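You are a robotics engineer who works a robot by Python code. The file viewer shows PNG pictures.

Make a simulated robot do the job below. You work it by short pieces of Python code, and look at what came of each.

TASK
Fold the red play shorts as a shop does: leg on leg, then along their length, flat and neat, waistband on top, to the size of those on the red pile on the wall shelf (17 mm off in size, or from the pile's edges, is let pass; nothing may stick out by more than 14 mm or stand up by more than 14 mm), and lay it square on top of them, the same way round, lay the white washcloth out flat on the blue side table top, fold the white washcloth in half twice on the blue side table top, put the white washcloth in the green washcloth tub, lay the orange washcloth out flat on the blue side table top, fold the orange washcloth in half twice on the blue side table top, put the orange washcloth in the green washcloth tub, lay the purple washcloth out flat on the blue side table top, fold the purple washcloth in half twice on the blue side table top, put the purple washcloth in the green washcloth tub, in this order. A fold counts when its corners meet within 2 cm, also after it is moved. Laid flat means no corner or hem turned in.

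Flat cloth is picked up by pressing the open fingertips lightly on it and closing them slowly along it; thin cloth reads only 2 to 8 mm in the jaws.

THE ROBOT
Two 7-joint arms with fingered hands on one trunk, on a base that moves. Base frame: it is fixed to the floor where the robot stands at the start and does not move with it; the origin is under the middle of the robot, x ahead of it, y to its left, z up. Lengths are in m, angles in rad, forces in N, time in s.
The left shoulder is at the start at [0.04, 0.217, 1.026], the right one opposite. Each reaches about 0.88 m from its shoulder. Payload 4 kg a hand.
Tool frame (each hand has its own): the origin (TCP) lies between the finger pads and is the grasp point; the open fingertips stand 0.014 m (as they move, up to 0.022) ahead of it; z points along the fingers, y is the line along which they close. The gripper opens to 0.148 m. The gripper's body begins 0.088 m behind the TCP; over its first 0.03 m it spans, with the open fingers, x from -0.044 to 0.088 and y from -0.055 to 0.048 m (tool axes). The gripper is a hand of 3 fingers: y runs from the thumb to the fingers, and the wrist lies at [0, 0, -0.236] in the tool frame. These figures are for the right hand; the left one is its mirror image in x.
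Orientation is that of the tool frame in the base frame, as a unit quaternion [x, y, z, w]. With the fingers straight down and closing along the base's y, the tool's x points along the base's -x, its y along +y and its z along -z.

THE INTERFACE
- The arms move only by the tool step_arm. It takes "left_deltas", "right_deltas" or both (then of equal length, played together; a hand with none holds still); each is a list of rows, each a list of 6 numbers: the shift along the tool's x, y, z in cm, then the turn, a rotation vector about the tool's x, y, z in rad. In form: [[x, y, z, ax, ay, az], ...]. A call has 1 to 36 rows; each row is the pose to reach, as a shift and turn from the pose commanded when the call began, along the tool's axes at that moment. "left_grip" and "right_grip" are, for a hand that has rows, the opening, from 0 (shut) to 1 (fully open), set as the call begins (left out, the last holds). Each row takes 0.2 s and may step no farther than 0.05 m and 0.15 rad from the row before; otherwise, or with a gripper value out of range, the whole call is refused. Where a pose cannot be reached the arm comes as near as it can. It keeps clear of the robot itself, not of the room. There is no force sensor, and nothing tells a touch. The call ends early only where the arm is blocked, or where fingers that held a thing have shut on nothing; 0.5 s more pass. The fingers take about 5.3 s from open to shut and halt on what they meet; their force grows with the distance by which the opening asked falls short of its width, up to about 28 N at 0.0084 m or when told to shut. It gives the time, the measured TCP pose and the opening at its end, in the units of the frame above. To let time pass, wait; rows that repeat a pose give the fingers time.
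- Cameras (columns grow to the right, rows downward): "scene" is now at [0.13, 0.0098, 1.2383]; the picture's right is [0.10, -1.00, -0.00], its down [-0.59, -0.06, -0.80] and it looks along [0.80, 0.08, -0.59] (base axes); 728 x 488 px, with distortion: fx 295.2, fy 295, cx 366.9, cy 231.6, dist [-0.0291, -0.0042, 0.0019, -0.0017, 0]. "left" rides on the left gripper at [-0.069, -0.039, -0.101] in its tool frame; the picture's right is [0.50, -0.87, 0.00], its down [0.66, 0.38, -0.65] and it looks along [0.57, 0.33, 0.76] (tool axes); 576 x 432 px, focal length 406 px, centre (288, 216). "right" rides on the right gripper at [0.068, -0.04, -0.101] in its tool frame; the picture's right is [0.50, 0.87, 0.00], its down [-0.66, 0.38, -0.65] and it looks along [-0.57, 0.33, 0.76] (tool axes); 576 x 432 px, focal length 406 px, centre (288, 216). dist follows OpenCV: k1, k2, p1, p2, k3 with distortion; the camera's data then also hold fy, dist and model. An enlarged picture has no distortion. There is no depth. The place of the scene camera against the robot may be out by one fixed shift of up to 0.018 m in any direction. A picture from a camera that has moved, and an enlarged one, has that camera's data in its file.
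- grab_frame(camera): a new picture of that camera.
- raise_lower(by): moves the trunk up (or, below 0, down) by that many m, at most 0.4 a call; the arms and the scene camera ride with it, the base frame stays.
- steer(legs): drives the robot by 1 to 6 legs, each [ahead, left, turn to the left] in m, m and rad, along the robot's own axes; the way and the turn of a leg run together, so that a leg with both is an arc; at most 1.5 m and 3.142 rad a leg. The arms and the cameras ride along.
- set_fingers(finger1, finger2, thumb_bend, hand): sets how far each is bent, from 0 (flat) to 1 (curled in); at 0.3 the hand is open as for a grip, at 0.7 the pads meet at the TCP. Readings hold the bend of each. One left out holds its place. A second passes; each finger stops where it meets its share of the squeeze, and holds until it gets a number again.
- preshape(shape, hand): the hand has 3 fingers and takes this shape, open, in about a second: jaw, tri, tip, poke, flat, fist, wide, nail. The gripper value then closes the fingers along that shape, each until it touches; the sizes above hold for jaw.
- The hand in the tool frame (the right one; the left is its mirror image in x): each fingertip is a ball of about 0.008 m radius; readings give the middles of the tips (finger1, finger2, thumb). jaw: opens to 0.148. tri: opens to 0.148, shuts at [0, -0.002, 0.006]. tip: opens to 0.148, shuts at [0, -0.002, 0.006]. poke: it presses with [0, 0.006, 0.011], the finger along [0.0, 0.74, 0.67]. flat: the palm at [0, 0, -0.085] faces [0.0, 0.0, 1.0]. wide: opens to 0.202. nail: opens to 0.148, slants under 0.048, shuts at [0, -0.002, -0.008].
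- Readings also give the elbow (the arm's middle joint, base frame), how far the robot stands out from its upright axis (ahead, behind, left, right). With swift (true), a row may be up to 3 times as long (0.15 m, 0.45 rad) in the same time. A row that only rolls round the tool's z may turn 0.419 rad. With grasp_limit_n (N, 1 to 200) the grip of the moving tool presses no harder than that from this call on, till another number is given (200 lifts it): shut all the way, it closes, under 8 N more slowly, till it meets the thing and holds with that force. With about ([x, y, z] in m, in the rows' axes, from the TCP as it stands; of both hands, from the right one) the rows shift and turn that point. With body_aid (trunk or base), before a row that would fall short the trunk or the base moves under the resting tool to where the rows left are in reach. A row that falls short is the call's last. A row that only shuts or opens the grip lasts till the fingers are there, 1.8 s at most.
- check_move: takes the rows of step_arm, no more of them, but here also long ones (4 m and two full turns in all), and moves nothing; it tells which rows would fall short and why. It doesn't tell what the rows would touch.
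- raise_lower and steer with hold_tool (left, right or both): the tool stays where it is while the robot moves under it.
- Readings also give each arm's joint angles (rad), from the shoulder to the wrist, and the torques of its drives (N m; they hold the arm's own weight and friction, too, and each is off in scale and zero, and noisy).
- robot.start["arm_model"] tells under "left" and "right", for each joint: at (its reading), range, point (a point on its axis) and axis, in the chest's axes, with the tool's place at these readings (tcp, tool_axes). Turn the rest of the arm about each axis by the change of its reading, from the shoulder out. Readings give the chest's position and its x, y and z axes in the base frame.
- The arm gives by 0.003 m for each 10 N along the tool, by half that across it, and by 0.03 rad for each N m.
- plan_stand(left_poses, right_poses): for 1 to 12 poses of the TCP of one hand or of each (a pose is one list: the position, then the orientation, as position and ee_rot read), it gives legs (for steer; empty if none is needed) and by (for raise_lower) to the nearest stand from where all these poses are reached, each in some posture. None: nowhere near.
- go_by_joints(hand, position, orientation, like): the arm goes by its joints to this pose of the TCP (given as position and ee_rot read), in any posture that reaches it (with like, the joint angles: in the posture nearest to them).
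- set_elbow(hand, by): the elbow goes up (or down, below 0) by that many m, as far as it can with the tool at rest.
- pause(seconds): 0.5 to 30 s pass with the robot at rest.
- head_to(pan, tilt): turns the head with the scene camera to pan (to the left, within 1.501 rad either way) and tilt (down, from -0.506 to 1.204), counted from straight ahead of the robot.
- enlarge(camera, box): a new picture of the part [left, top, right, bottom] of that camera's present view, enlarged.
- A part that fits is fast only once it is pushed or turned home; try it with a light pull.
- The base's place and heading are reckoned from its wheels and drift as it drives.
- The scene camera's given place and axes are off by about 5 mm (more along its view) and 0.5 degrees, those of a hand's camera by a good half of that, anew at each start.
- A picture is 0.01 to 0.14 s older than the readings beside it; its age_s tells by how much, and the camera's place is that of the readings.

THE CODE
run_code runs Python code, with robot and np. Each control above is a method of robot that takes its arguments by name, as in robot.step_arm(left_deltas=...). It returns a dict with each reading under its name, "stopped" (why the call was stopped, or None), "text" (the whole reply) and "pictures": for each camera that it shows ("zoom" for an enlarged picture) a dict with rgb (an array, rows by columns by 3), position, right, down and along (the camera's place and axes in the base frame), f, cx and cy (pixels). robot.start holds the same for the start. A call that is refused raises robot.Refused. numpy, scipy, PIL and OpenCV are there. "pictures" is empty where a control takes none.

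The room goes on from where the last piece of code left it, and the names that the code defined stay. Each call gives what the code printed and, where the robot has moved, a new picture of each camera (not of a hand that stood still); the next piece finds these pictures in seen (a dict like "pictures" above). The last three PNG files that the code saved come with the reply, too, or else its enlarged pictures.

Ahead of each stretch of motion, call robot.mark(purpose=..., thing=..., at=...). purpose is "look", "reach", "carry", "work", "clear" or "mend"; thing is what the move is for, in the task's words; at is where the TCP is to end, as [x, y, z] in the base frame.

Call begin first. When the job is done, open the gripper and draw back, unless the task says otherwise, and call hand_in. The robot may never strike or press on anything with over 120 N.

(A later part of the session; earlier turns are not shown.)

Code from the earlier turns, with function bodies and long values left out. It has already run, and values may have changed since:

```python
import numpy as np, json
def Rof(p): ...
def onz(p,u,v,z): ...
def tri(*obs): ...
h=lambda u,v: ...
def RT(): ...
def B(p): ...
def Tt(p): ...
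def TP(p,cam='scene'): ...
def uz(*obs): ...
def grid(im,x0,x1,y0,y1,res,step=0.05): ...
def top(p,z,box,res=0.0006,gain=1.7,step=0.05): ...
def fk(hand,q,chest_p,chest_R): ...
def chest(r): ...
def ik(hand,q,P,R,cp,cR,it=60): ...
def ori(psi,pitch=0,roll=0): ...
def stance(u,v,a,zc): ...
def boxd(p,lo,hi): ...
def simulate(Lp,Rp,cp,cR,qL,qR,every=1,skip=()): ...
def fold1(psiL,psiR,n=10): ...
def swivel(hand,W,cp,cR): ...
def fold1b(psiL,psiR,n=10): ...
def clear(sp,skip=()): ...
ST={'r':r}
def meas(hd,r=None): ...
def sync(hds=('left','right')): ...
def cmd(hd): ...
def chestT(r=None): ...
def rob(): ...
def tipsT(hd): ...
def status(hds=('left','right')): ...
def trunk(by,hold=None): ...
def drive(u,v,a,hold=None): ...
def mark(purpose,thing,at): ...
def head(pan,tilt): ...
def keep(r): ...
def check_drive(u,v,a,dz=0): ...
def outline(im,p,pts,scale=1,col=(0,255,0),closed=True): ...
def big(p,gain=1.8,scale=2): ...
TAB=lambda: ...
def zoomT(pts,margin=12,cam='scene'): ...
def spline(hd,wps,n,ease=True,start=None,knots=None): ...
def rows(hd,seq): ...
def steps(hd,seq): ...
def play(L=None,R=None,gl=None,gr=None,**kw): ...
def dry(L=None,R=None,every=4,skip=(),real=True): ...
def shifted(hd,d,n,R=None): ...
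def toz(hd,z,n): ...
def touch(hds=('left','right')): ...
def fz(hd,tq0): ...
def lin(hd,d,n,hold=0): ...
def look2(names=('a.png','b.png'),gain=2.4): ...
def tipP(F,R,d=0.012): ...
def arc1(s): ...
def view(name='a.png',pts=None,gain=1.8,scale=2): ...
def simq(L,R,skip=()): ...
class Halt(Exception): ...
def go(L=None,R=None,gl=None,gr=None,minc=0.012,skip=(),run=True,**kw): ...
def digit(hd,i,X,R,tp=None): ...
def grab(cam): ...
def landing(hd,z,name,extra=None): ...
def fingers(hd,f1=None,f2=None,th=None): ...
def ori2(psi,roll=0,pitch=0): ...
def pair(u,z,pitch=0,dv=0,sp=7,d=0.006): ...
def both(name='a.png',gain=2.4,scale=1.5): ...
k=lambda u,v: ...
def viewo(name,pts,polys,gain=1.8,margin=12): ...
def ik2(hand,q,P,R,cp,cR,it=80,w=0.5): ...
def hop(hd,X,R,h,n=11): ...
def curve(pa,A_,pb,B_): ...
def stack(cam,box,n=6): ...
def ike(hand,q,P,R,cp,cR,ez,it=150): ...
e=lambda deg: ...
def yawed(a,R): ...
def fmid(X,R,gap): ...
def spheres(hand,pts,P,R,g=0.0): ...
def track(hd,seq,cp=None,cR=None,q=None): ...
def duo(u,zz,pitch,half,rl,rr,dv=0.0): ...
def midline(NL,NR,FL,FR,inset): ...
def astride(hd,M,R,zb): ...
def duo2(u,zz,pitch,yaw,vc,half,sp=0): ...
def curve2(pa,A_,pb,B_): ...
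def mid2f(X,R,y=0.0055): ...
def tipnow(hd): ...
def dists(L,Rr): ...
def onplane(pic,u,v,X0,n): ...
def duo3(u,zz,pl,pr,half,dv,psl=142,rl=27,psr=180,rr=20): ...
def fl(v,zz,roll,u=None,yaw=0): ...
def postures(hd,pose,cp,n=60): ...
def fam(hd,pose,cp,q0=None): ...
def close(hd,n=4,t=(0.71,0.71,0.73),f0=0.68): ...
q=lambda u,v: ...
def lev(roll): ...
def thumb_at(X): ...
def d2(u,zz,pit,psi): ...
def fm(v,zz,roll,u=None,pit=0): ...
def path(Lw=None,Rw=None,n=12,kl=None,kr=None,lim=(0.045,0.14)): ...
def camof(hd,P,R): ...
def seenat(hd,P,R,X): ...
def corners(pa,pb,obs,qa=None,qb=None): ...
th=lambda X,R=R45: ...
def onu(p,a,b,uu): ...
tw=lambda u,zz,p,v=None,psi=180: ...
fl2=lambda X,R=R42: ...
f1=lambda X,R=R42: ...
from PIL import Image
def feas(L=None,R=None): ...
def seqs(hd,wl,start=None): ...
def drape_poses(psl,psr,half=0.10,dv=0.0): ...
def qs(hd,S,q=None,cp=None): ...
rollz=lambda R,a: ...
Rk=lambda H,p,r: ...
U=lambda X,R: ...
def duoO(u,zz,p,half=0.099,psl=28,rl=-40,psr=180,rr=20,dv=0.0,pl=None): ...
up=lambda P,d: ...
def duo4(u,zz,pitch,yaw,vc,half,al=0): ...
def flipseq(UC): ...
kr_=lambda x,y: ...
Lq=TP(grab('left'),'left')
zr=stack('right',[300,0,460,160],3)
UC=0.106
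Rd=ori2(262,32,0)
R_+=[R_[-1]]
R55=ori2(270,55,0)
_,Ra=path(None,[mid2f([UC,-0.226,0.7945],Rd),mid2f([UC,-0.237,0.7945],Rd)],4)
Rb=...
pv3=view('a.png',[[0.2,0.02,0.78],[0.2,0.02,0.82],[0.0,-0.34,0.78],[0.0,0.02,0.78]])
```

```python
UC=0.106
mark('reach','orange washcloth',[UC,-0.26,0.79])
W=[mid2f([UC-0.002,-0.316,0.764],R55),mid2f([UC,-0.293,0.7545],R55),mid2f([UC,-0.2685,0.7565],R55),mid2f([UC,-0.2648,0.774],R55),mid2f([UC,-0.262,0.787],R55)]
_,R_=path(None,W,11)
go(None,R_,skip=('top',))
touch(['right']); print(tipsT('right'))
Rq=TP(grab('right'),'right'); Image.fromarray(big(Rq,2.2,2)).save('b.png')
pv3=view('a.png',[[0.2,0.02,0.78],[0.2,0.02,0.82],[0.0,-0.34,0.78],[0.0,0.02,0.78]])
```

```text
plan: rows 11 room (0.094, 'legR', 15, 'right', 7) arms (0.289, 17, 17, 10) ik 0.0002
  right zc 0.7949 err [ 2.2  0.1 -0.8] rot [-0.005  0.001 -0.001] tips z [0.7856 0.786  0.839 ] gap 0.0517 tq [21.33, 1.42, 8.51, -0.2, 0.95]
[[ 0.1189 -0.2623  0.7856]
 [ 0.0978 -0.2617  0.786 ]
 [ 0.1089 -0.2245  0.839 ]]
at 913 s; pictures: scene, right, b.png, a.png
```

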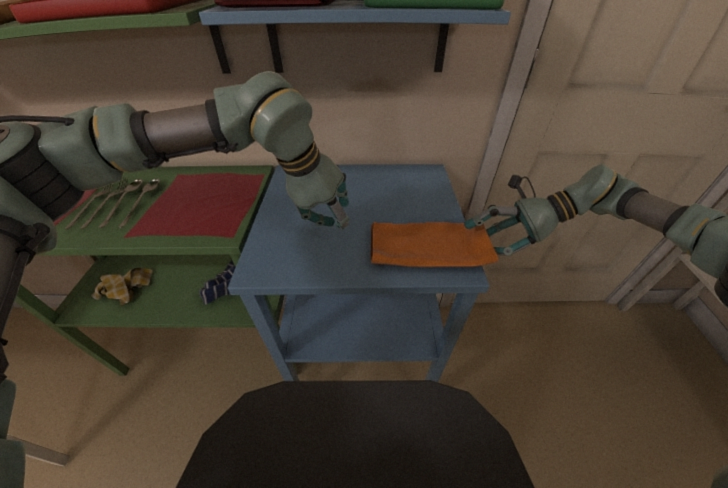

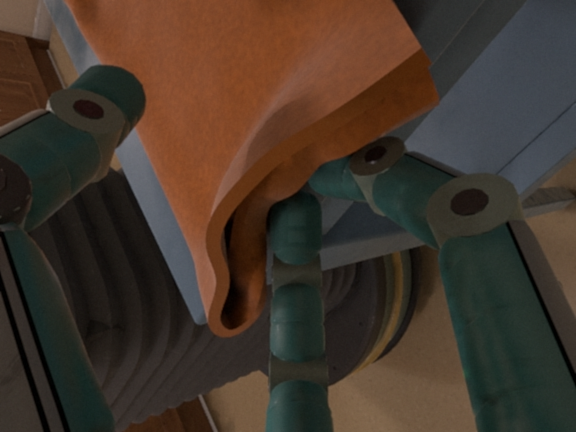

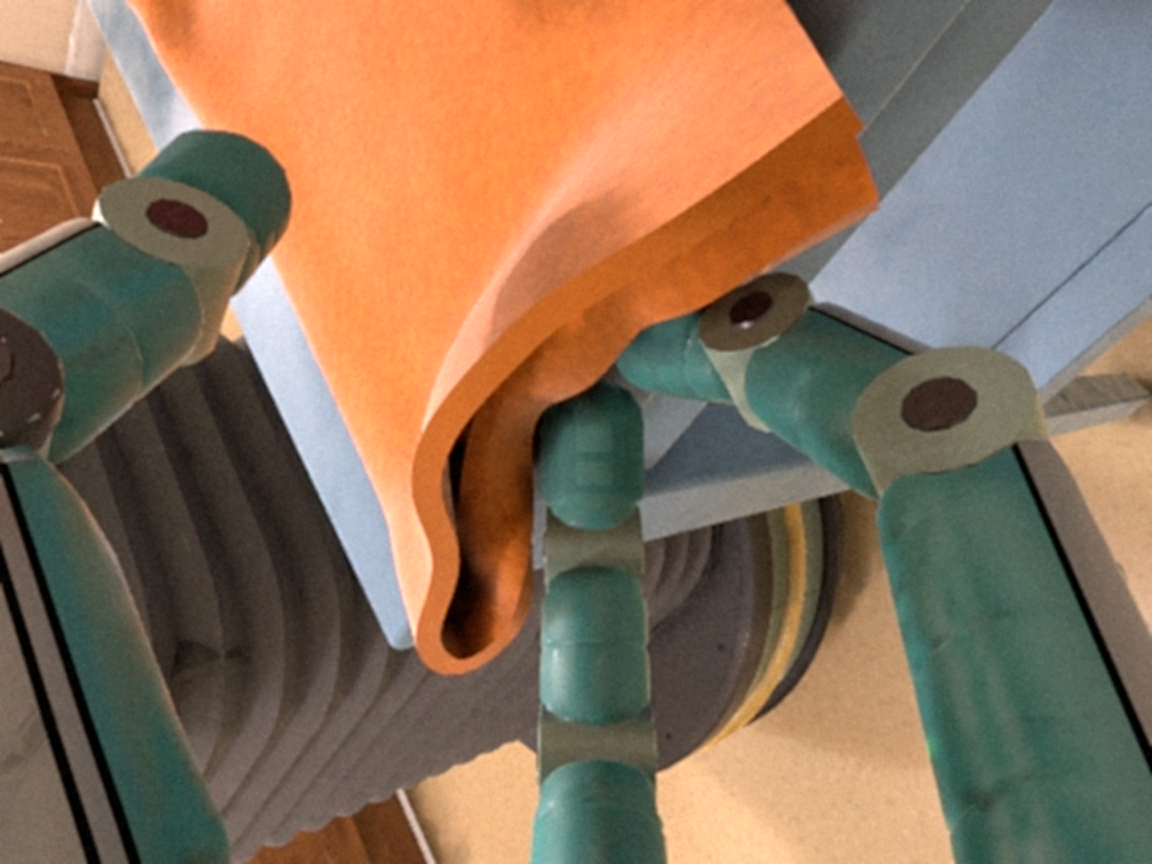

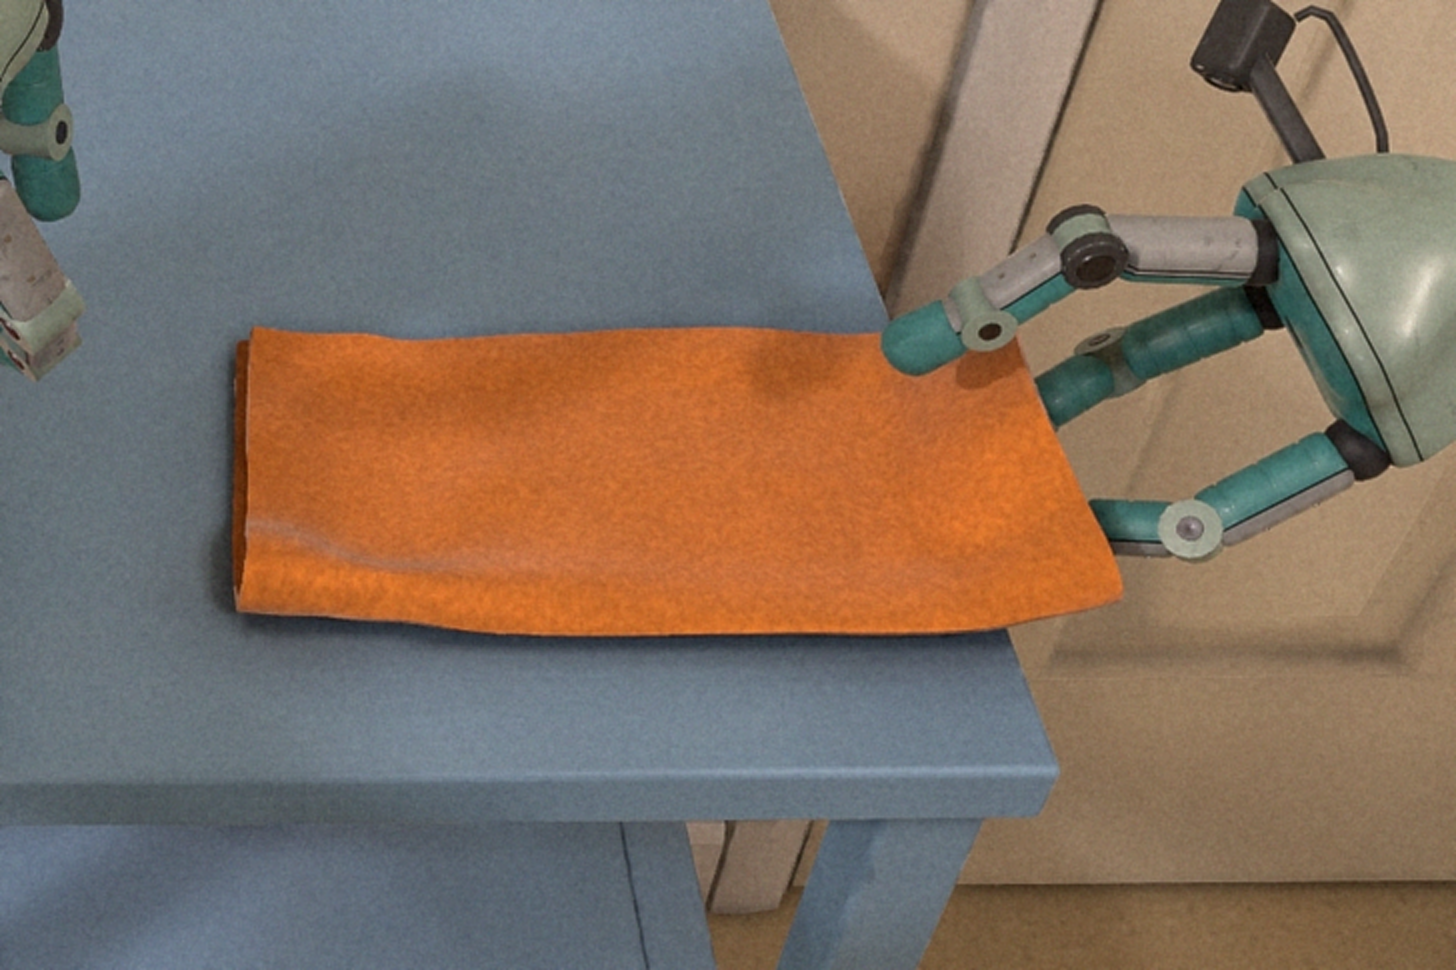

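```python
print(Rq['position'])
for px in ((878,205),(760,275),(640,335),(590,390),(540,420)):
    print('bottom',px,[np.round(onz(Rq,*h(*px),z_),3).tolist() for z_ in (0.80,0.794,0.788,0.78)])
print('top hem'); c=curve2(pv3,[h(1030,370),h(1052,420),h(1075,470),h(1098,520),h(1118,570)],Rq,[h(843,97),h(740,170),h(620,255),h(520,320),h(450,390),h(415,460),h(425,540),h(428,590),h(415,640)])
```

```text
[ 0.1756 -0.3229  0.888 ]
bottom (878, 205) [[0.158, -0.283, 0.8], [0.156, -0.28, 0.794], [0.155, -0.277, 0.788], [0.153, -0.274, 0.78]]
bottom (760, 275) [[0.142, -0.277, 0.8], [0.14, -0.274, 0.794], [0.138, -0.271, 0.788], [0.135, -0.266, 0.78]]
bottom (640, 335) [[0.124, -0.268, 0.8], [0.12, -0.264, 0.794], [0.117, -0.261, 0.788], [0.112, -0.256, 0.78]]
bottom (590, 390) [[0.111, -0.267, 0.8], [0.106, -0.263, 0.794], [0.102, -0.259, 0.788], [0.096, -0.254, 0.78]]
bottom (540, 420) [[0.099, -0.263, 0.8], [0.094, -0.258, 0.794], [0.089, -0.254, 0.788], [0.082, -0.249, 0.78]]
top hem
[514.8 184.8] (array([ 0.1131, -0.2657,  0.8247]), [0.0, 0.0])
[525.8 209.8] (array([ 0.0932, -0.2669,  0.8228]), [0.0, 0.0])
[537.2 234.8] (array([ 0.0784, -0.2709,  0.8166]), [0.0, 0.0])
[548.8 259.8] (array([ 0.0628, -0.2741,  0.8118]), [0.0, 0.0])
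[558.8 284.8] (array([ 0.0486, -0.2745,  0.8067]), [0.0021, 0.0021])
at 913 s; pictures: none, as the robot has not moved
```

```python
R68=ori2(270,66,0)
W=[mid2f([UC,-0.273,0.781],ori2(270,60,0)),mid2f([UC,-0.277,0.775],R68)]
_,R_=path(None,W,5)
go(None,R_,skip=('top',))
Rq=TP(grab('right'),'right'); Image.fromarray(big(Rq,2.2,2)).save('b.png')
pv3=view('a.png',[[0.2,-0.15,0.78],[0.2,-0.15,0.82],[0.0,-0.36,0.76],[0.0,-0.15,0.78]])
```

```text
plan: rows 5 room (0.107, 'legR', 15, 'right', 0) arms (0.293, 17, 17, 0) ik 0.0002
at 914 s; pictures: scene, right, b.png, a.png
```

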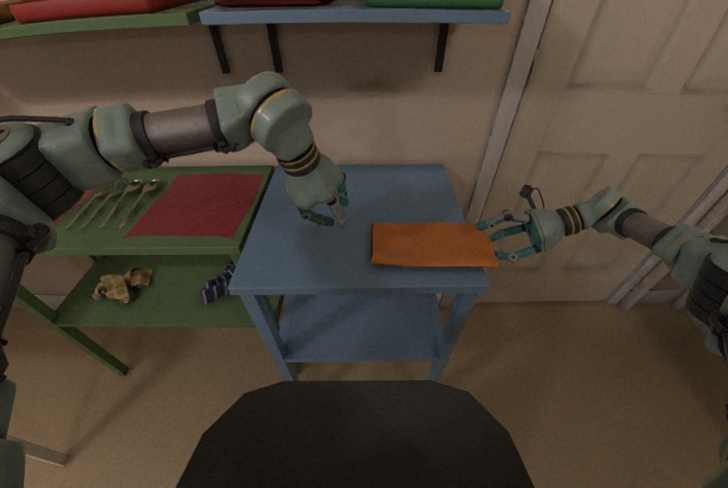

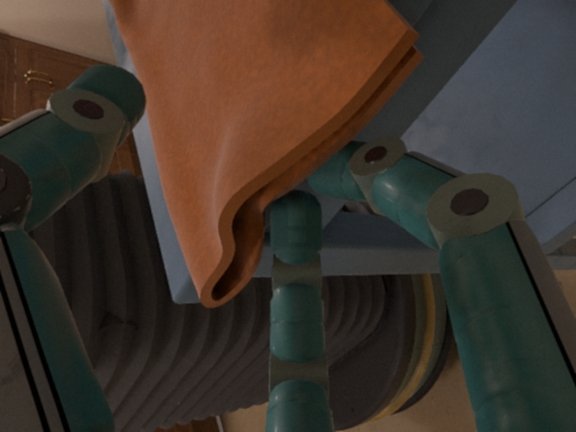

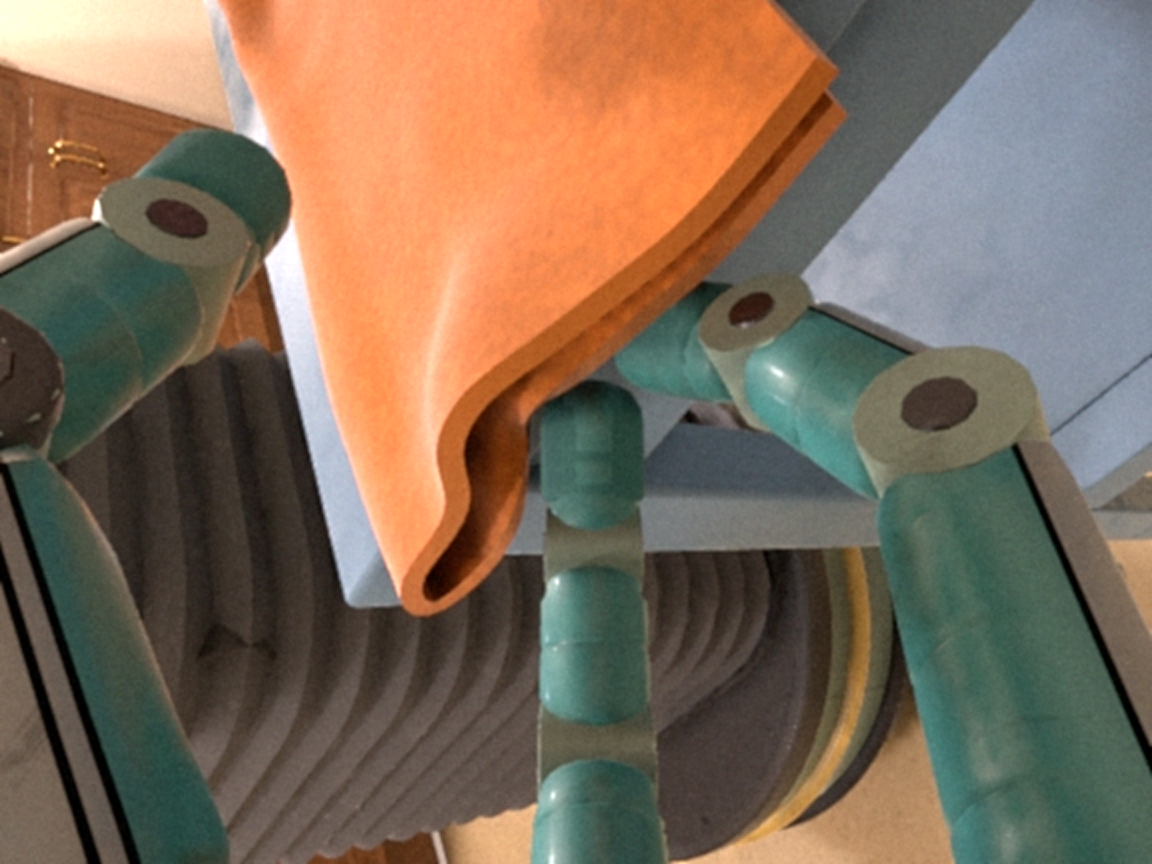

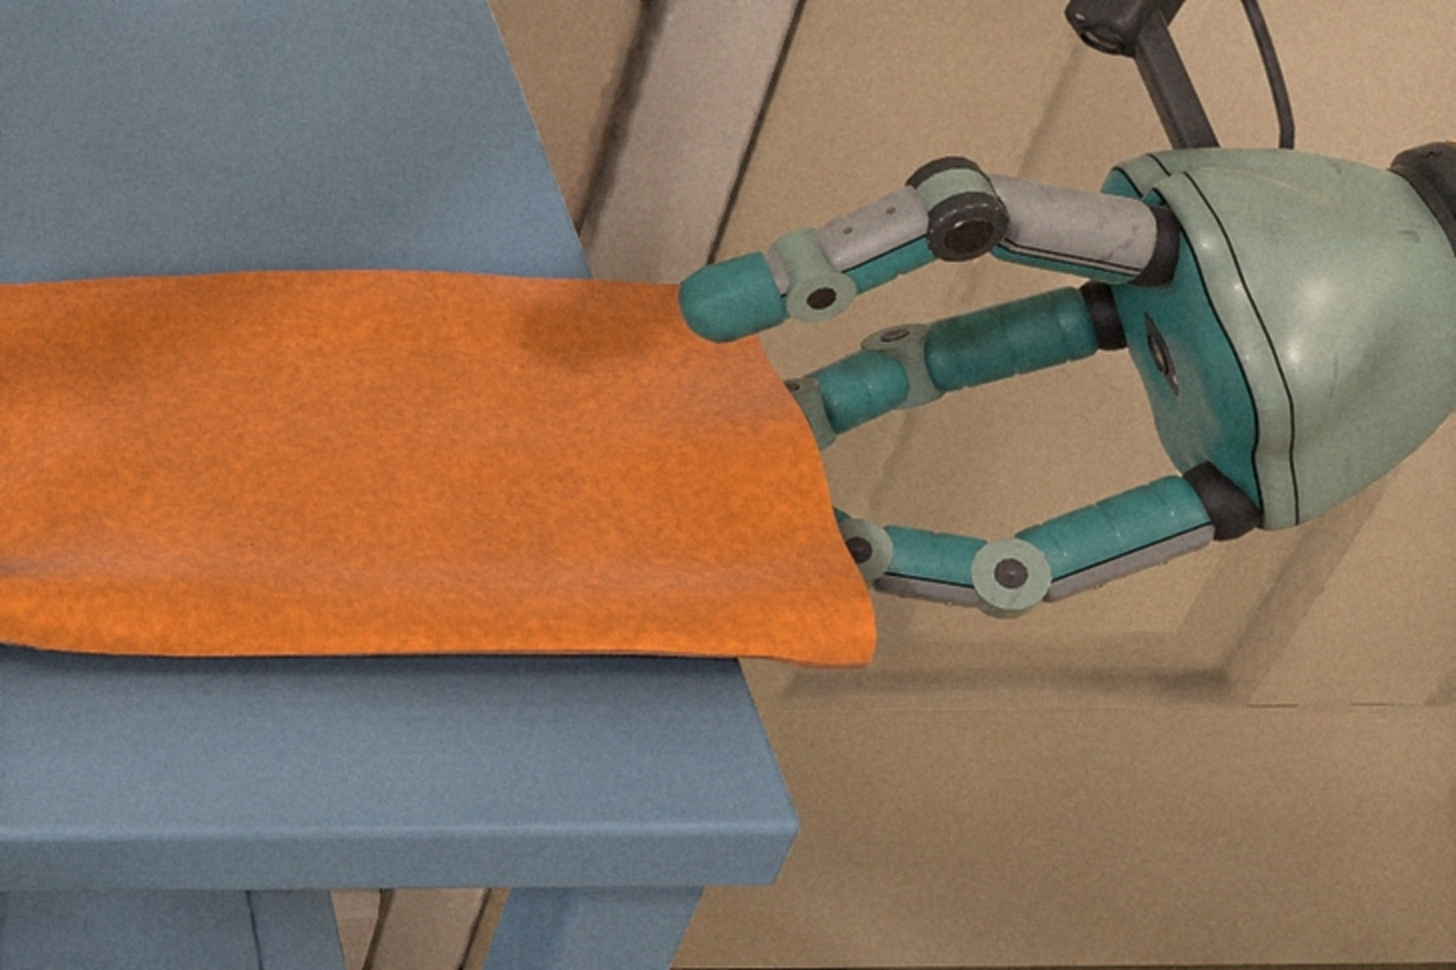

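```python
W=[mid2f([UC,-0.279,0.760],R68),mid2f([UC,-0.272,0.7505],R68),mid2f([UC,-0.2622,0.752],R68),mid2f([UC,-0.2618,0.766],R68),mid2f([UC,-0.2622,0.783],R68)]
_,R_=path(None,W,10)
go(None,R_,skip=('top',))
touch(['right']); print(tipsT('right'))
Rq=TP(grab('right'),'right'); Image.fromarray(big(Rq,2.2,2)).save('b.png')
pv3=view('a.png',[[0.2,-0.15,0.78],[0.2,-0.15,0.82],[0.0,-0.36,0.76],[0.0,-0.15,0.78]])
```

```text
plan: rows 10 room (0.091, 'legR', 15, 'right', 4) arms (0.294, 17, 17, 8) ik 0.0002
  right zc 0.7905 err [ 2.7 -0.4 -0.5] rot [-0.004 -0.    -0.002] tips z [0.7835 0.7838 0.8416] gap 0.0506 tq [20.67, 1.98, 7.46, -0.66, 1.17]
[[ 0.1181 -0.2636  0.7835]
 [ 0.0993 -0.2633  0.7838]
 [ 0.1094 -0.2361  0.8416]]
at 917 s; pictures: scene, right, b.png, a.png
```

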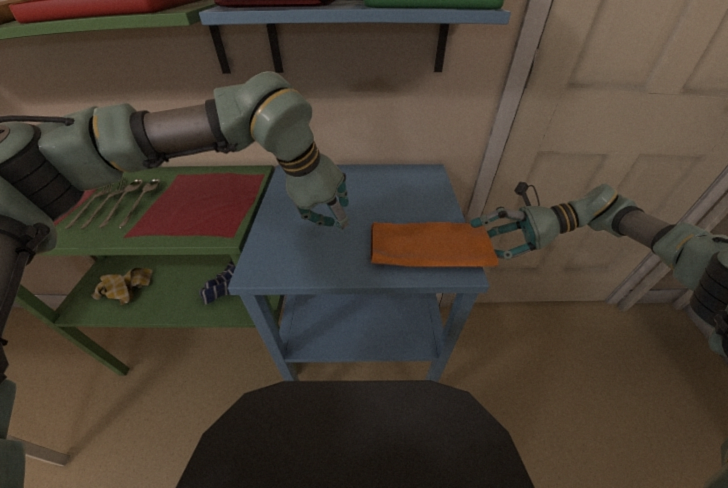

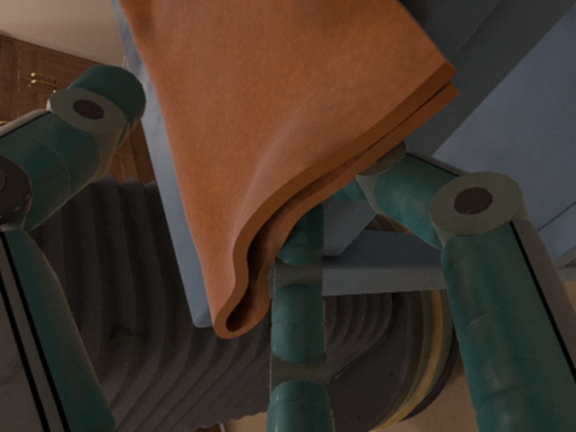

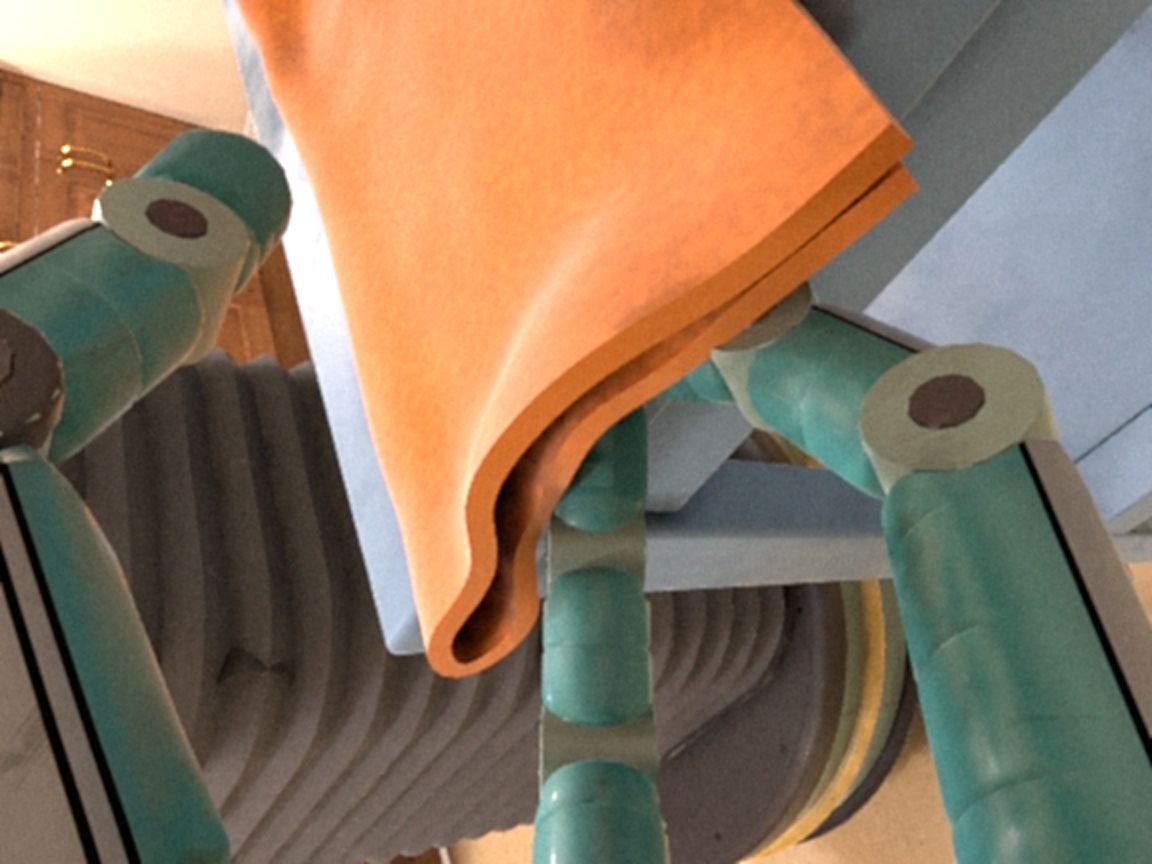

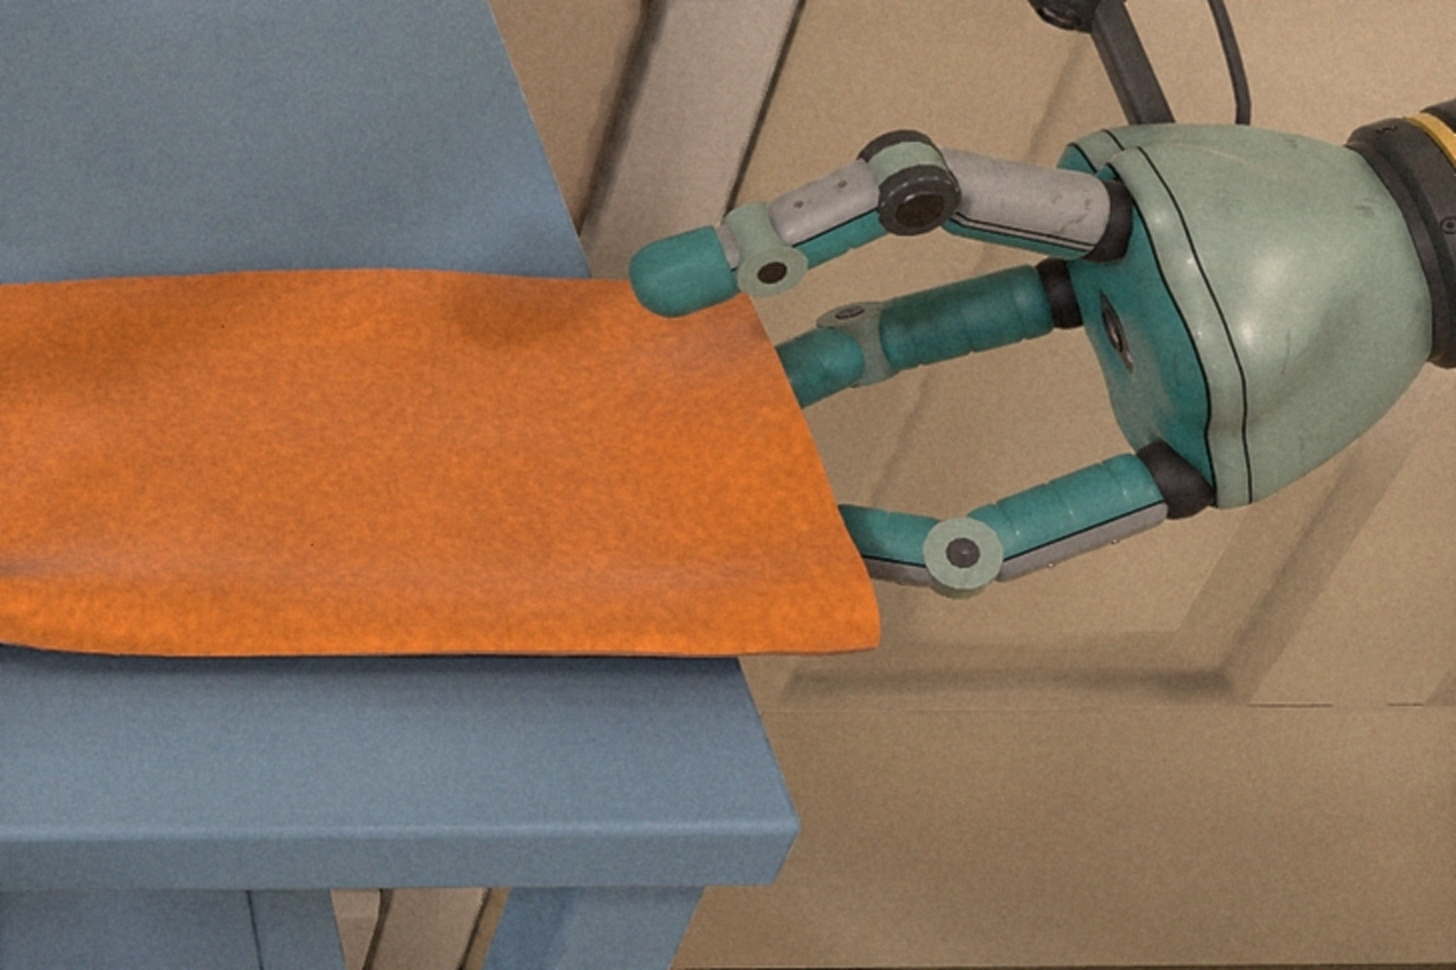

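```python
fingers('right',0.70,0.70,0.73)
print(ST['r']['right_finger_gap'],ST['r']['right_bend'],tipnow('right'))
Rq=TP(grab('right'),'right'); Image.fromarray(big(Rq,2.2,2)).save('b.png')
LV=tipP([0.10,0.105,0.865],ori2(160,-30,8),0.006)
print(seenat('left',*LV,np.array([0.168,-0.027,0.79])),seenat('left',*LV,np.array([0.05,-0.027,0.79])))
for rl in (-15,-30):
    W=[fl(-0.240,0.830,48,UC),fl(-0.197,0.868,25,UC),fl(-0.150,0.910,2,UC),fl(-0.112,0.947,rl,UC)]
    L_,R_=path([LV],W,14)
    print(rl,len(R_),feas(L_,R_),simq(L_,R_,('top',)),np.round(qs('right',R_)[-1],2))
```

```text
0.0055 [0.69, 0.69, 0.69] [ 0.106 -0.26   0.788]
(array([0.151, 0.202, 0.94 ]), array([443.,  53.])) (array([0.151, 0.202, 0.94 ]), array([319., 195.]))
-15 14 ok ((0.071, 'shelf', 12, 'right', 10), (0.163, 15, 15, 13), np.float64(0.0002)) [ 2.15  0.1  -2.22  1.18 -1.58  1.87 -1.35  0.  ]
-30 15 ok ((0.071, 'shelf', 12, 'right', 10), (0.125, 12, 12, 14), np.float64(0.0002)) [ 2.15 -0.09 -2.37  1.08 -1.66  2.01 -1.43  0.  ]
at 918 s; pictures: scene, right, b.png
```

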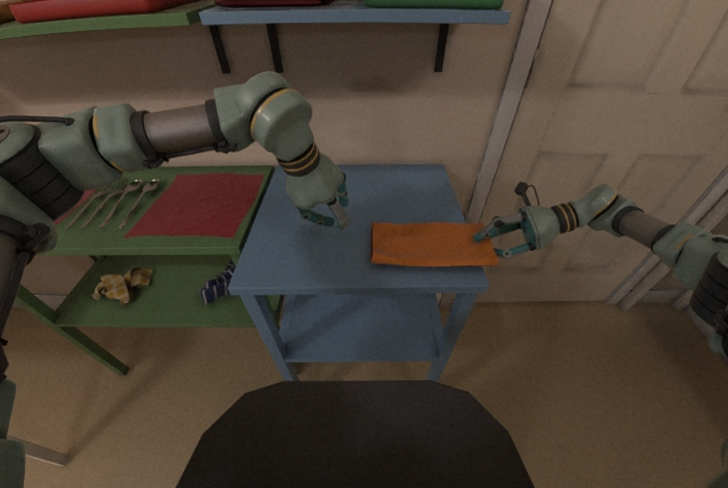

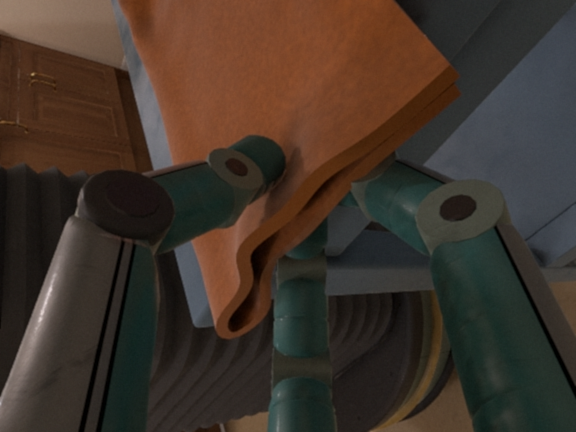

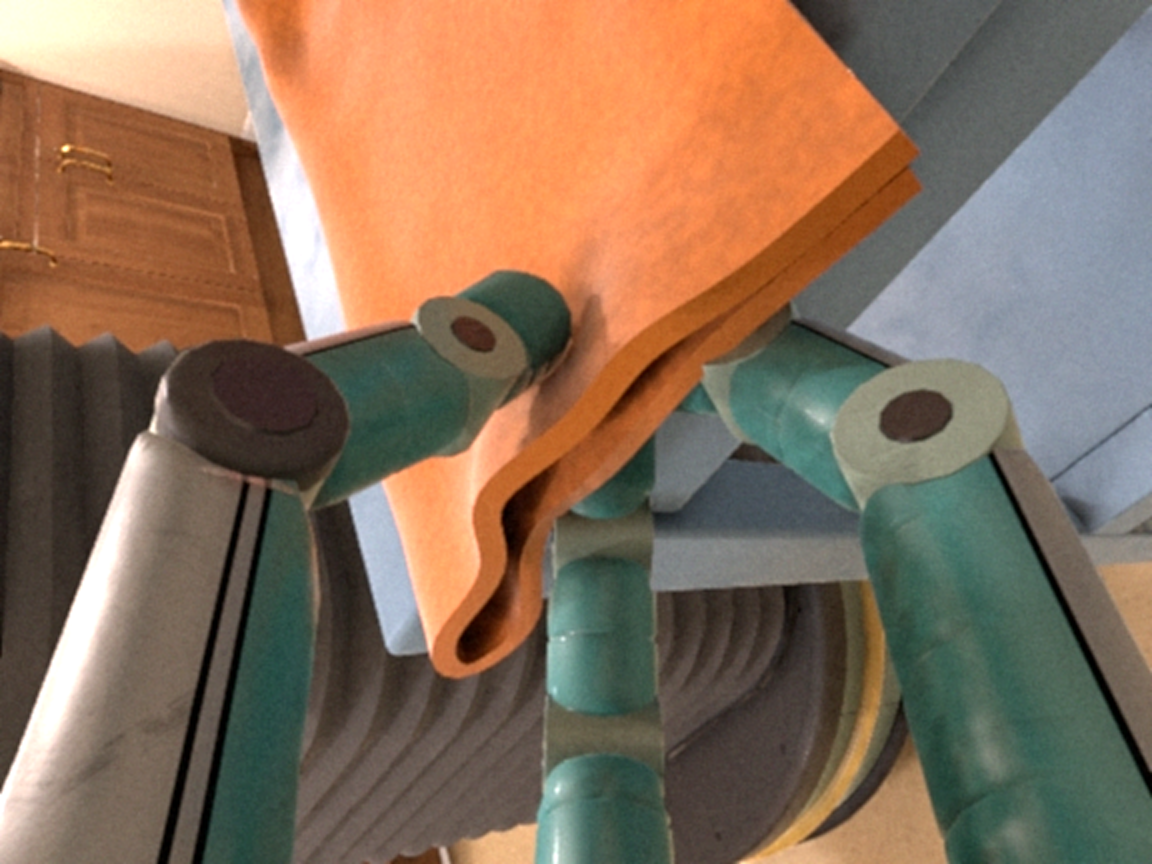

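```python
mark('work','orange washcloth',[UC,-0.055,0.805])
W=[fl(-0.240,0.830,48,UC),fl(-0.197,0.868,25,UC),fl(-0.150,0.910,2,UC),fl(-0.112,0.947,-15,UC)]
L_,R_=path([LV],W,15)
go(L_,R_,skip=('top',))
touch(['right'])
both('b.png',2.2)
pv3=view('a.png',[[0.2,0.03,0.78],[0.15,0.03,0.97],[0.0,-0.2,0.78],[0.0,0.03,0.78]])
Lq=TP(grab('left'),'left'); Rq=TP(grab('right'),'right')
```

```text
plan: rows 15 room (0.071, 'shelf', 12, 'right', 11) arms (0.163, 15, 15, 14) ik 0.0002
  right zc 0.9528 err [ 2.2  0.7 -1.3] rot [-0.003  0.003 -0.004] tips z [0.9468 0.9472 0.9428] gap 0.0055 tq [24.04, 1.91, 5.89, -5.29, -0.15]
at 922 s; pictures: scene, right, left, b.png, a.png
```

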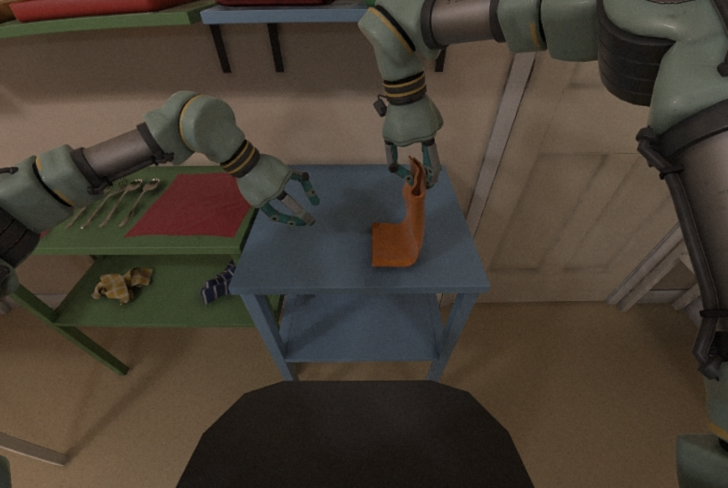

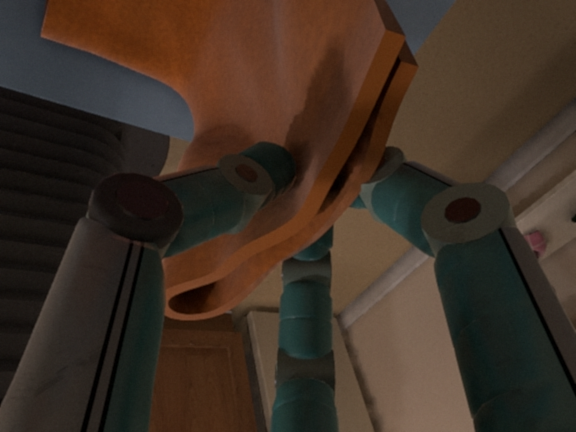

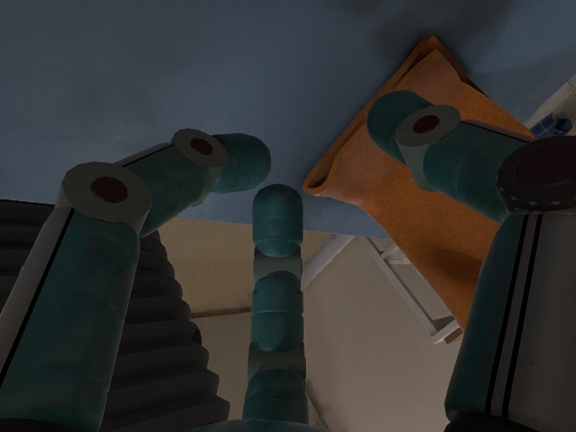

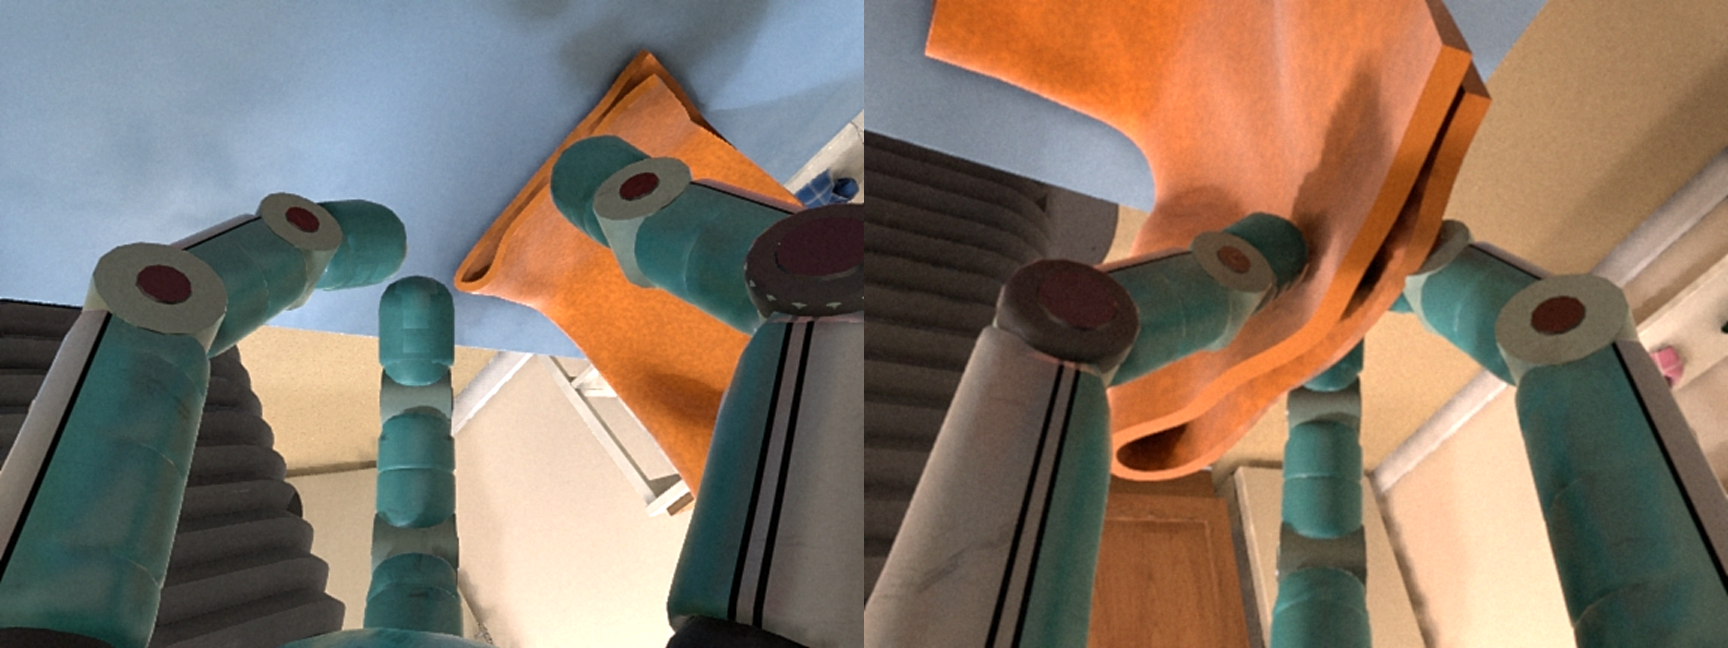

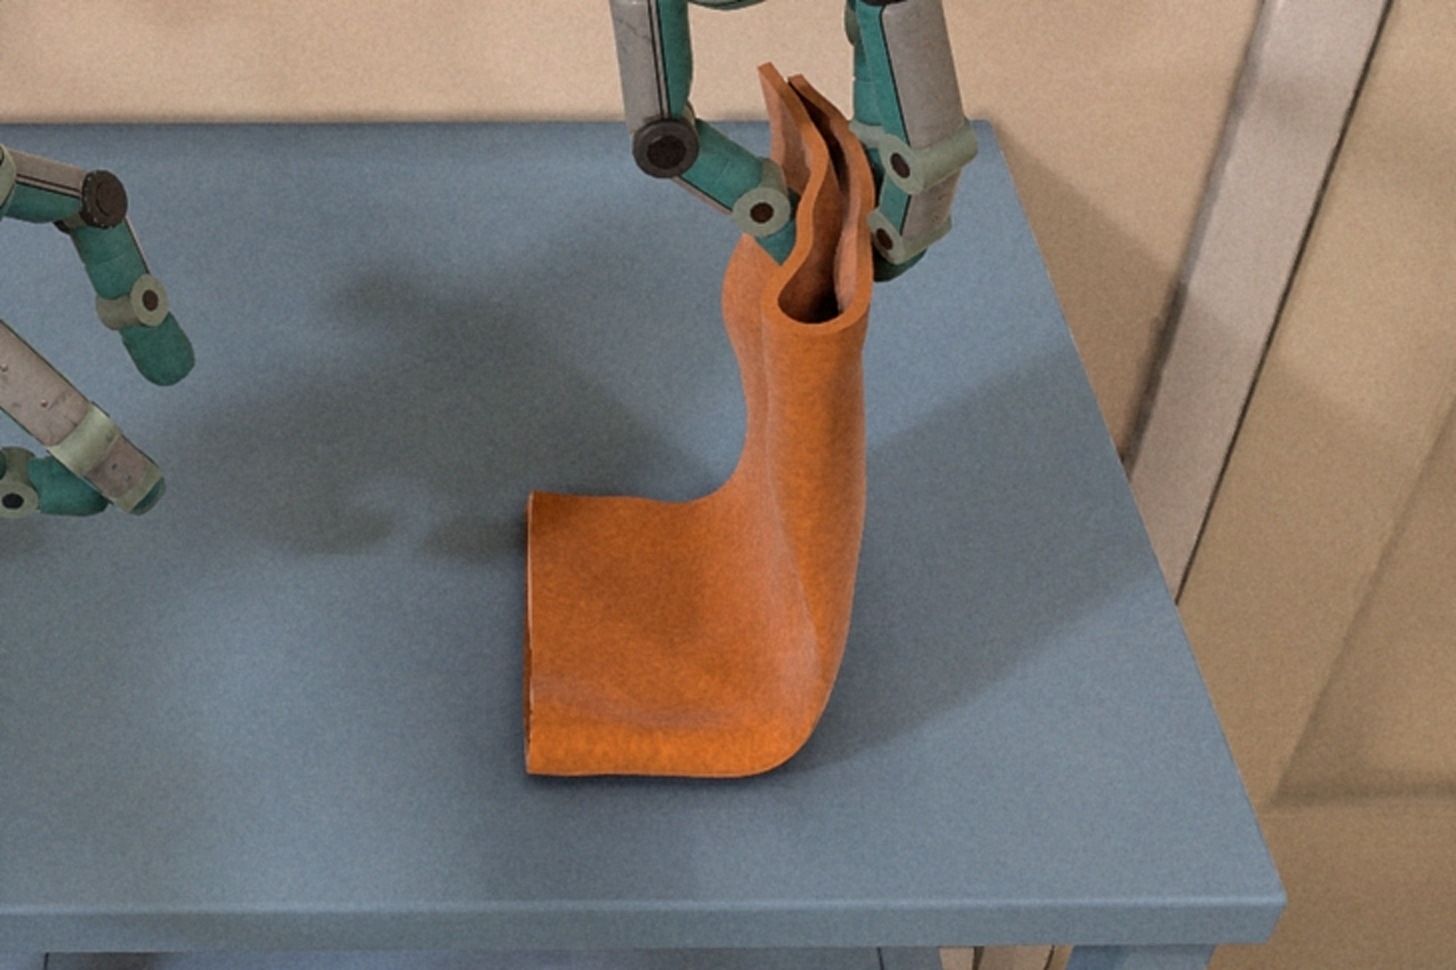

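```python
print('top',tri((pv3,*h(534,492)),(Lq,*k(655,75))),'bottom',onz(Lq,*k(647,52),0.785))
_,R_=path(None,[fl(-0.083,0.977,-26,UC)],5)
go(None,R_,skip=('top',))
pv3=view('a.png',[[0.2,0.03,0.78],[0.15,0.03,1.0],[0.0,-0.2,0.78],[0.0,0.03,0.78]])
zl=stack('left',[290,0,520,220],3); Image.fromarray(big(zl,2.4,2)).save('b.png')
```

```text
top (array([ 0.1703, -0.0278,  0.7916]), [0.0004, 0.0004]) bottom [ 0.1742 -0.0221  0.785 ]
plan: rows 5 room (0.071, 'shelf', 12, 'right', 0) arms (0.128, 15, 15, 4) ik 0.0002
at 924 s; pictures: scene, right, a.png, b.png
```

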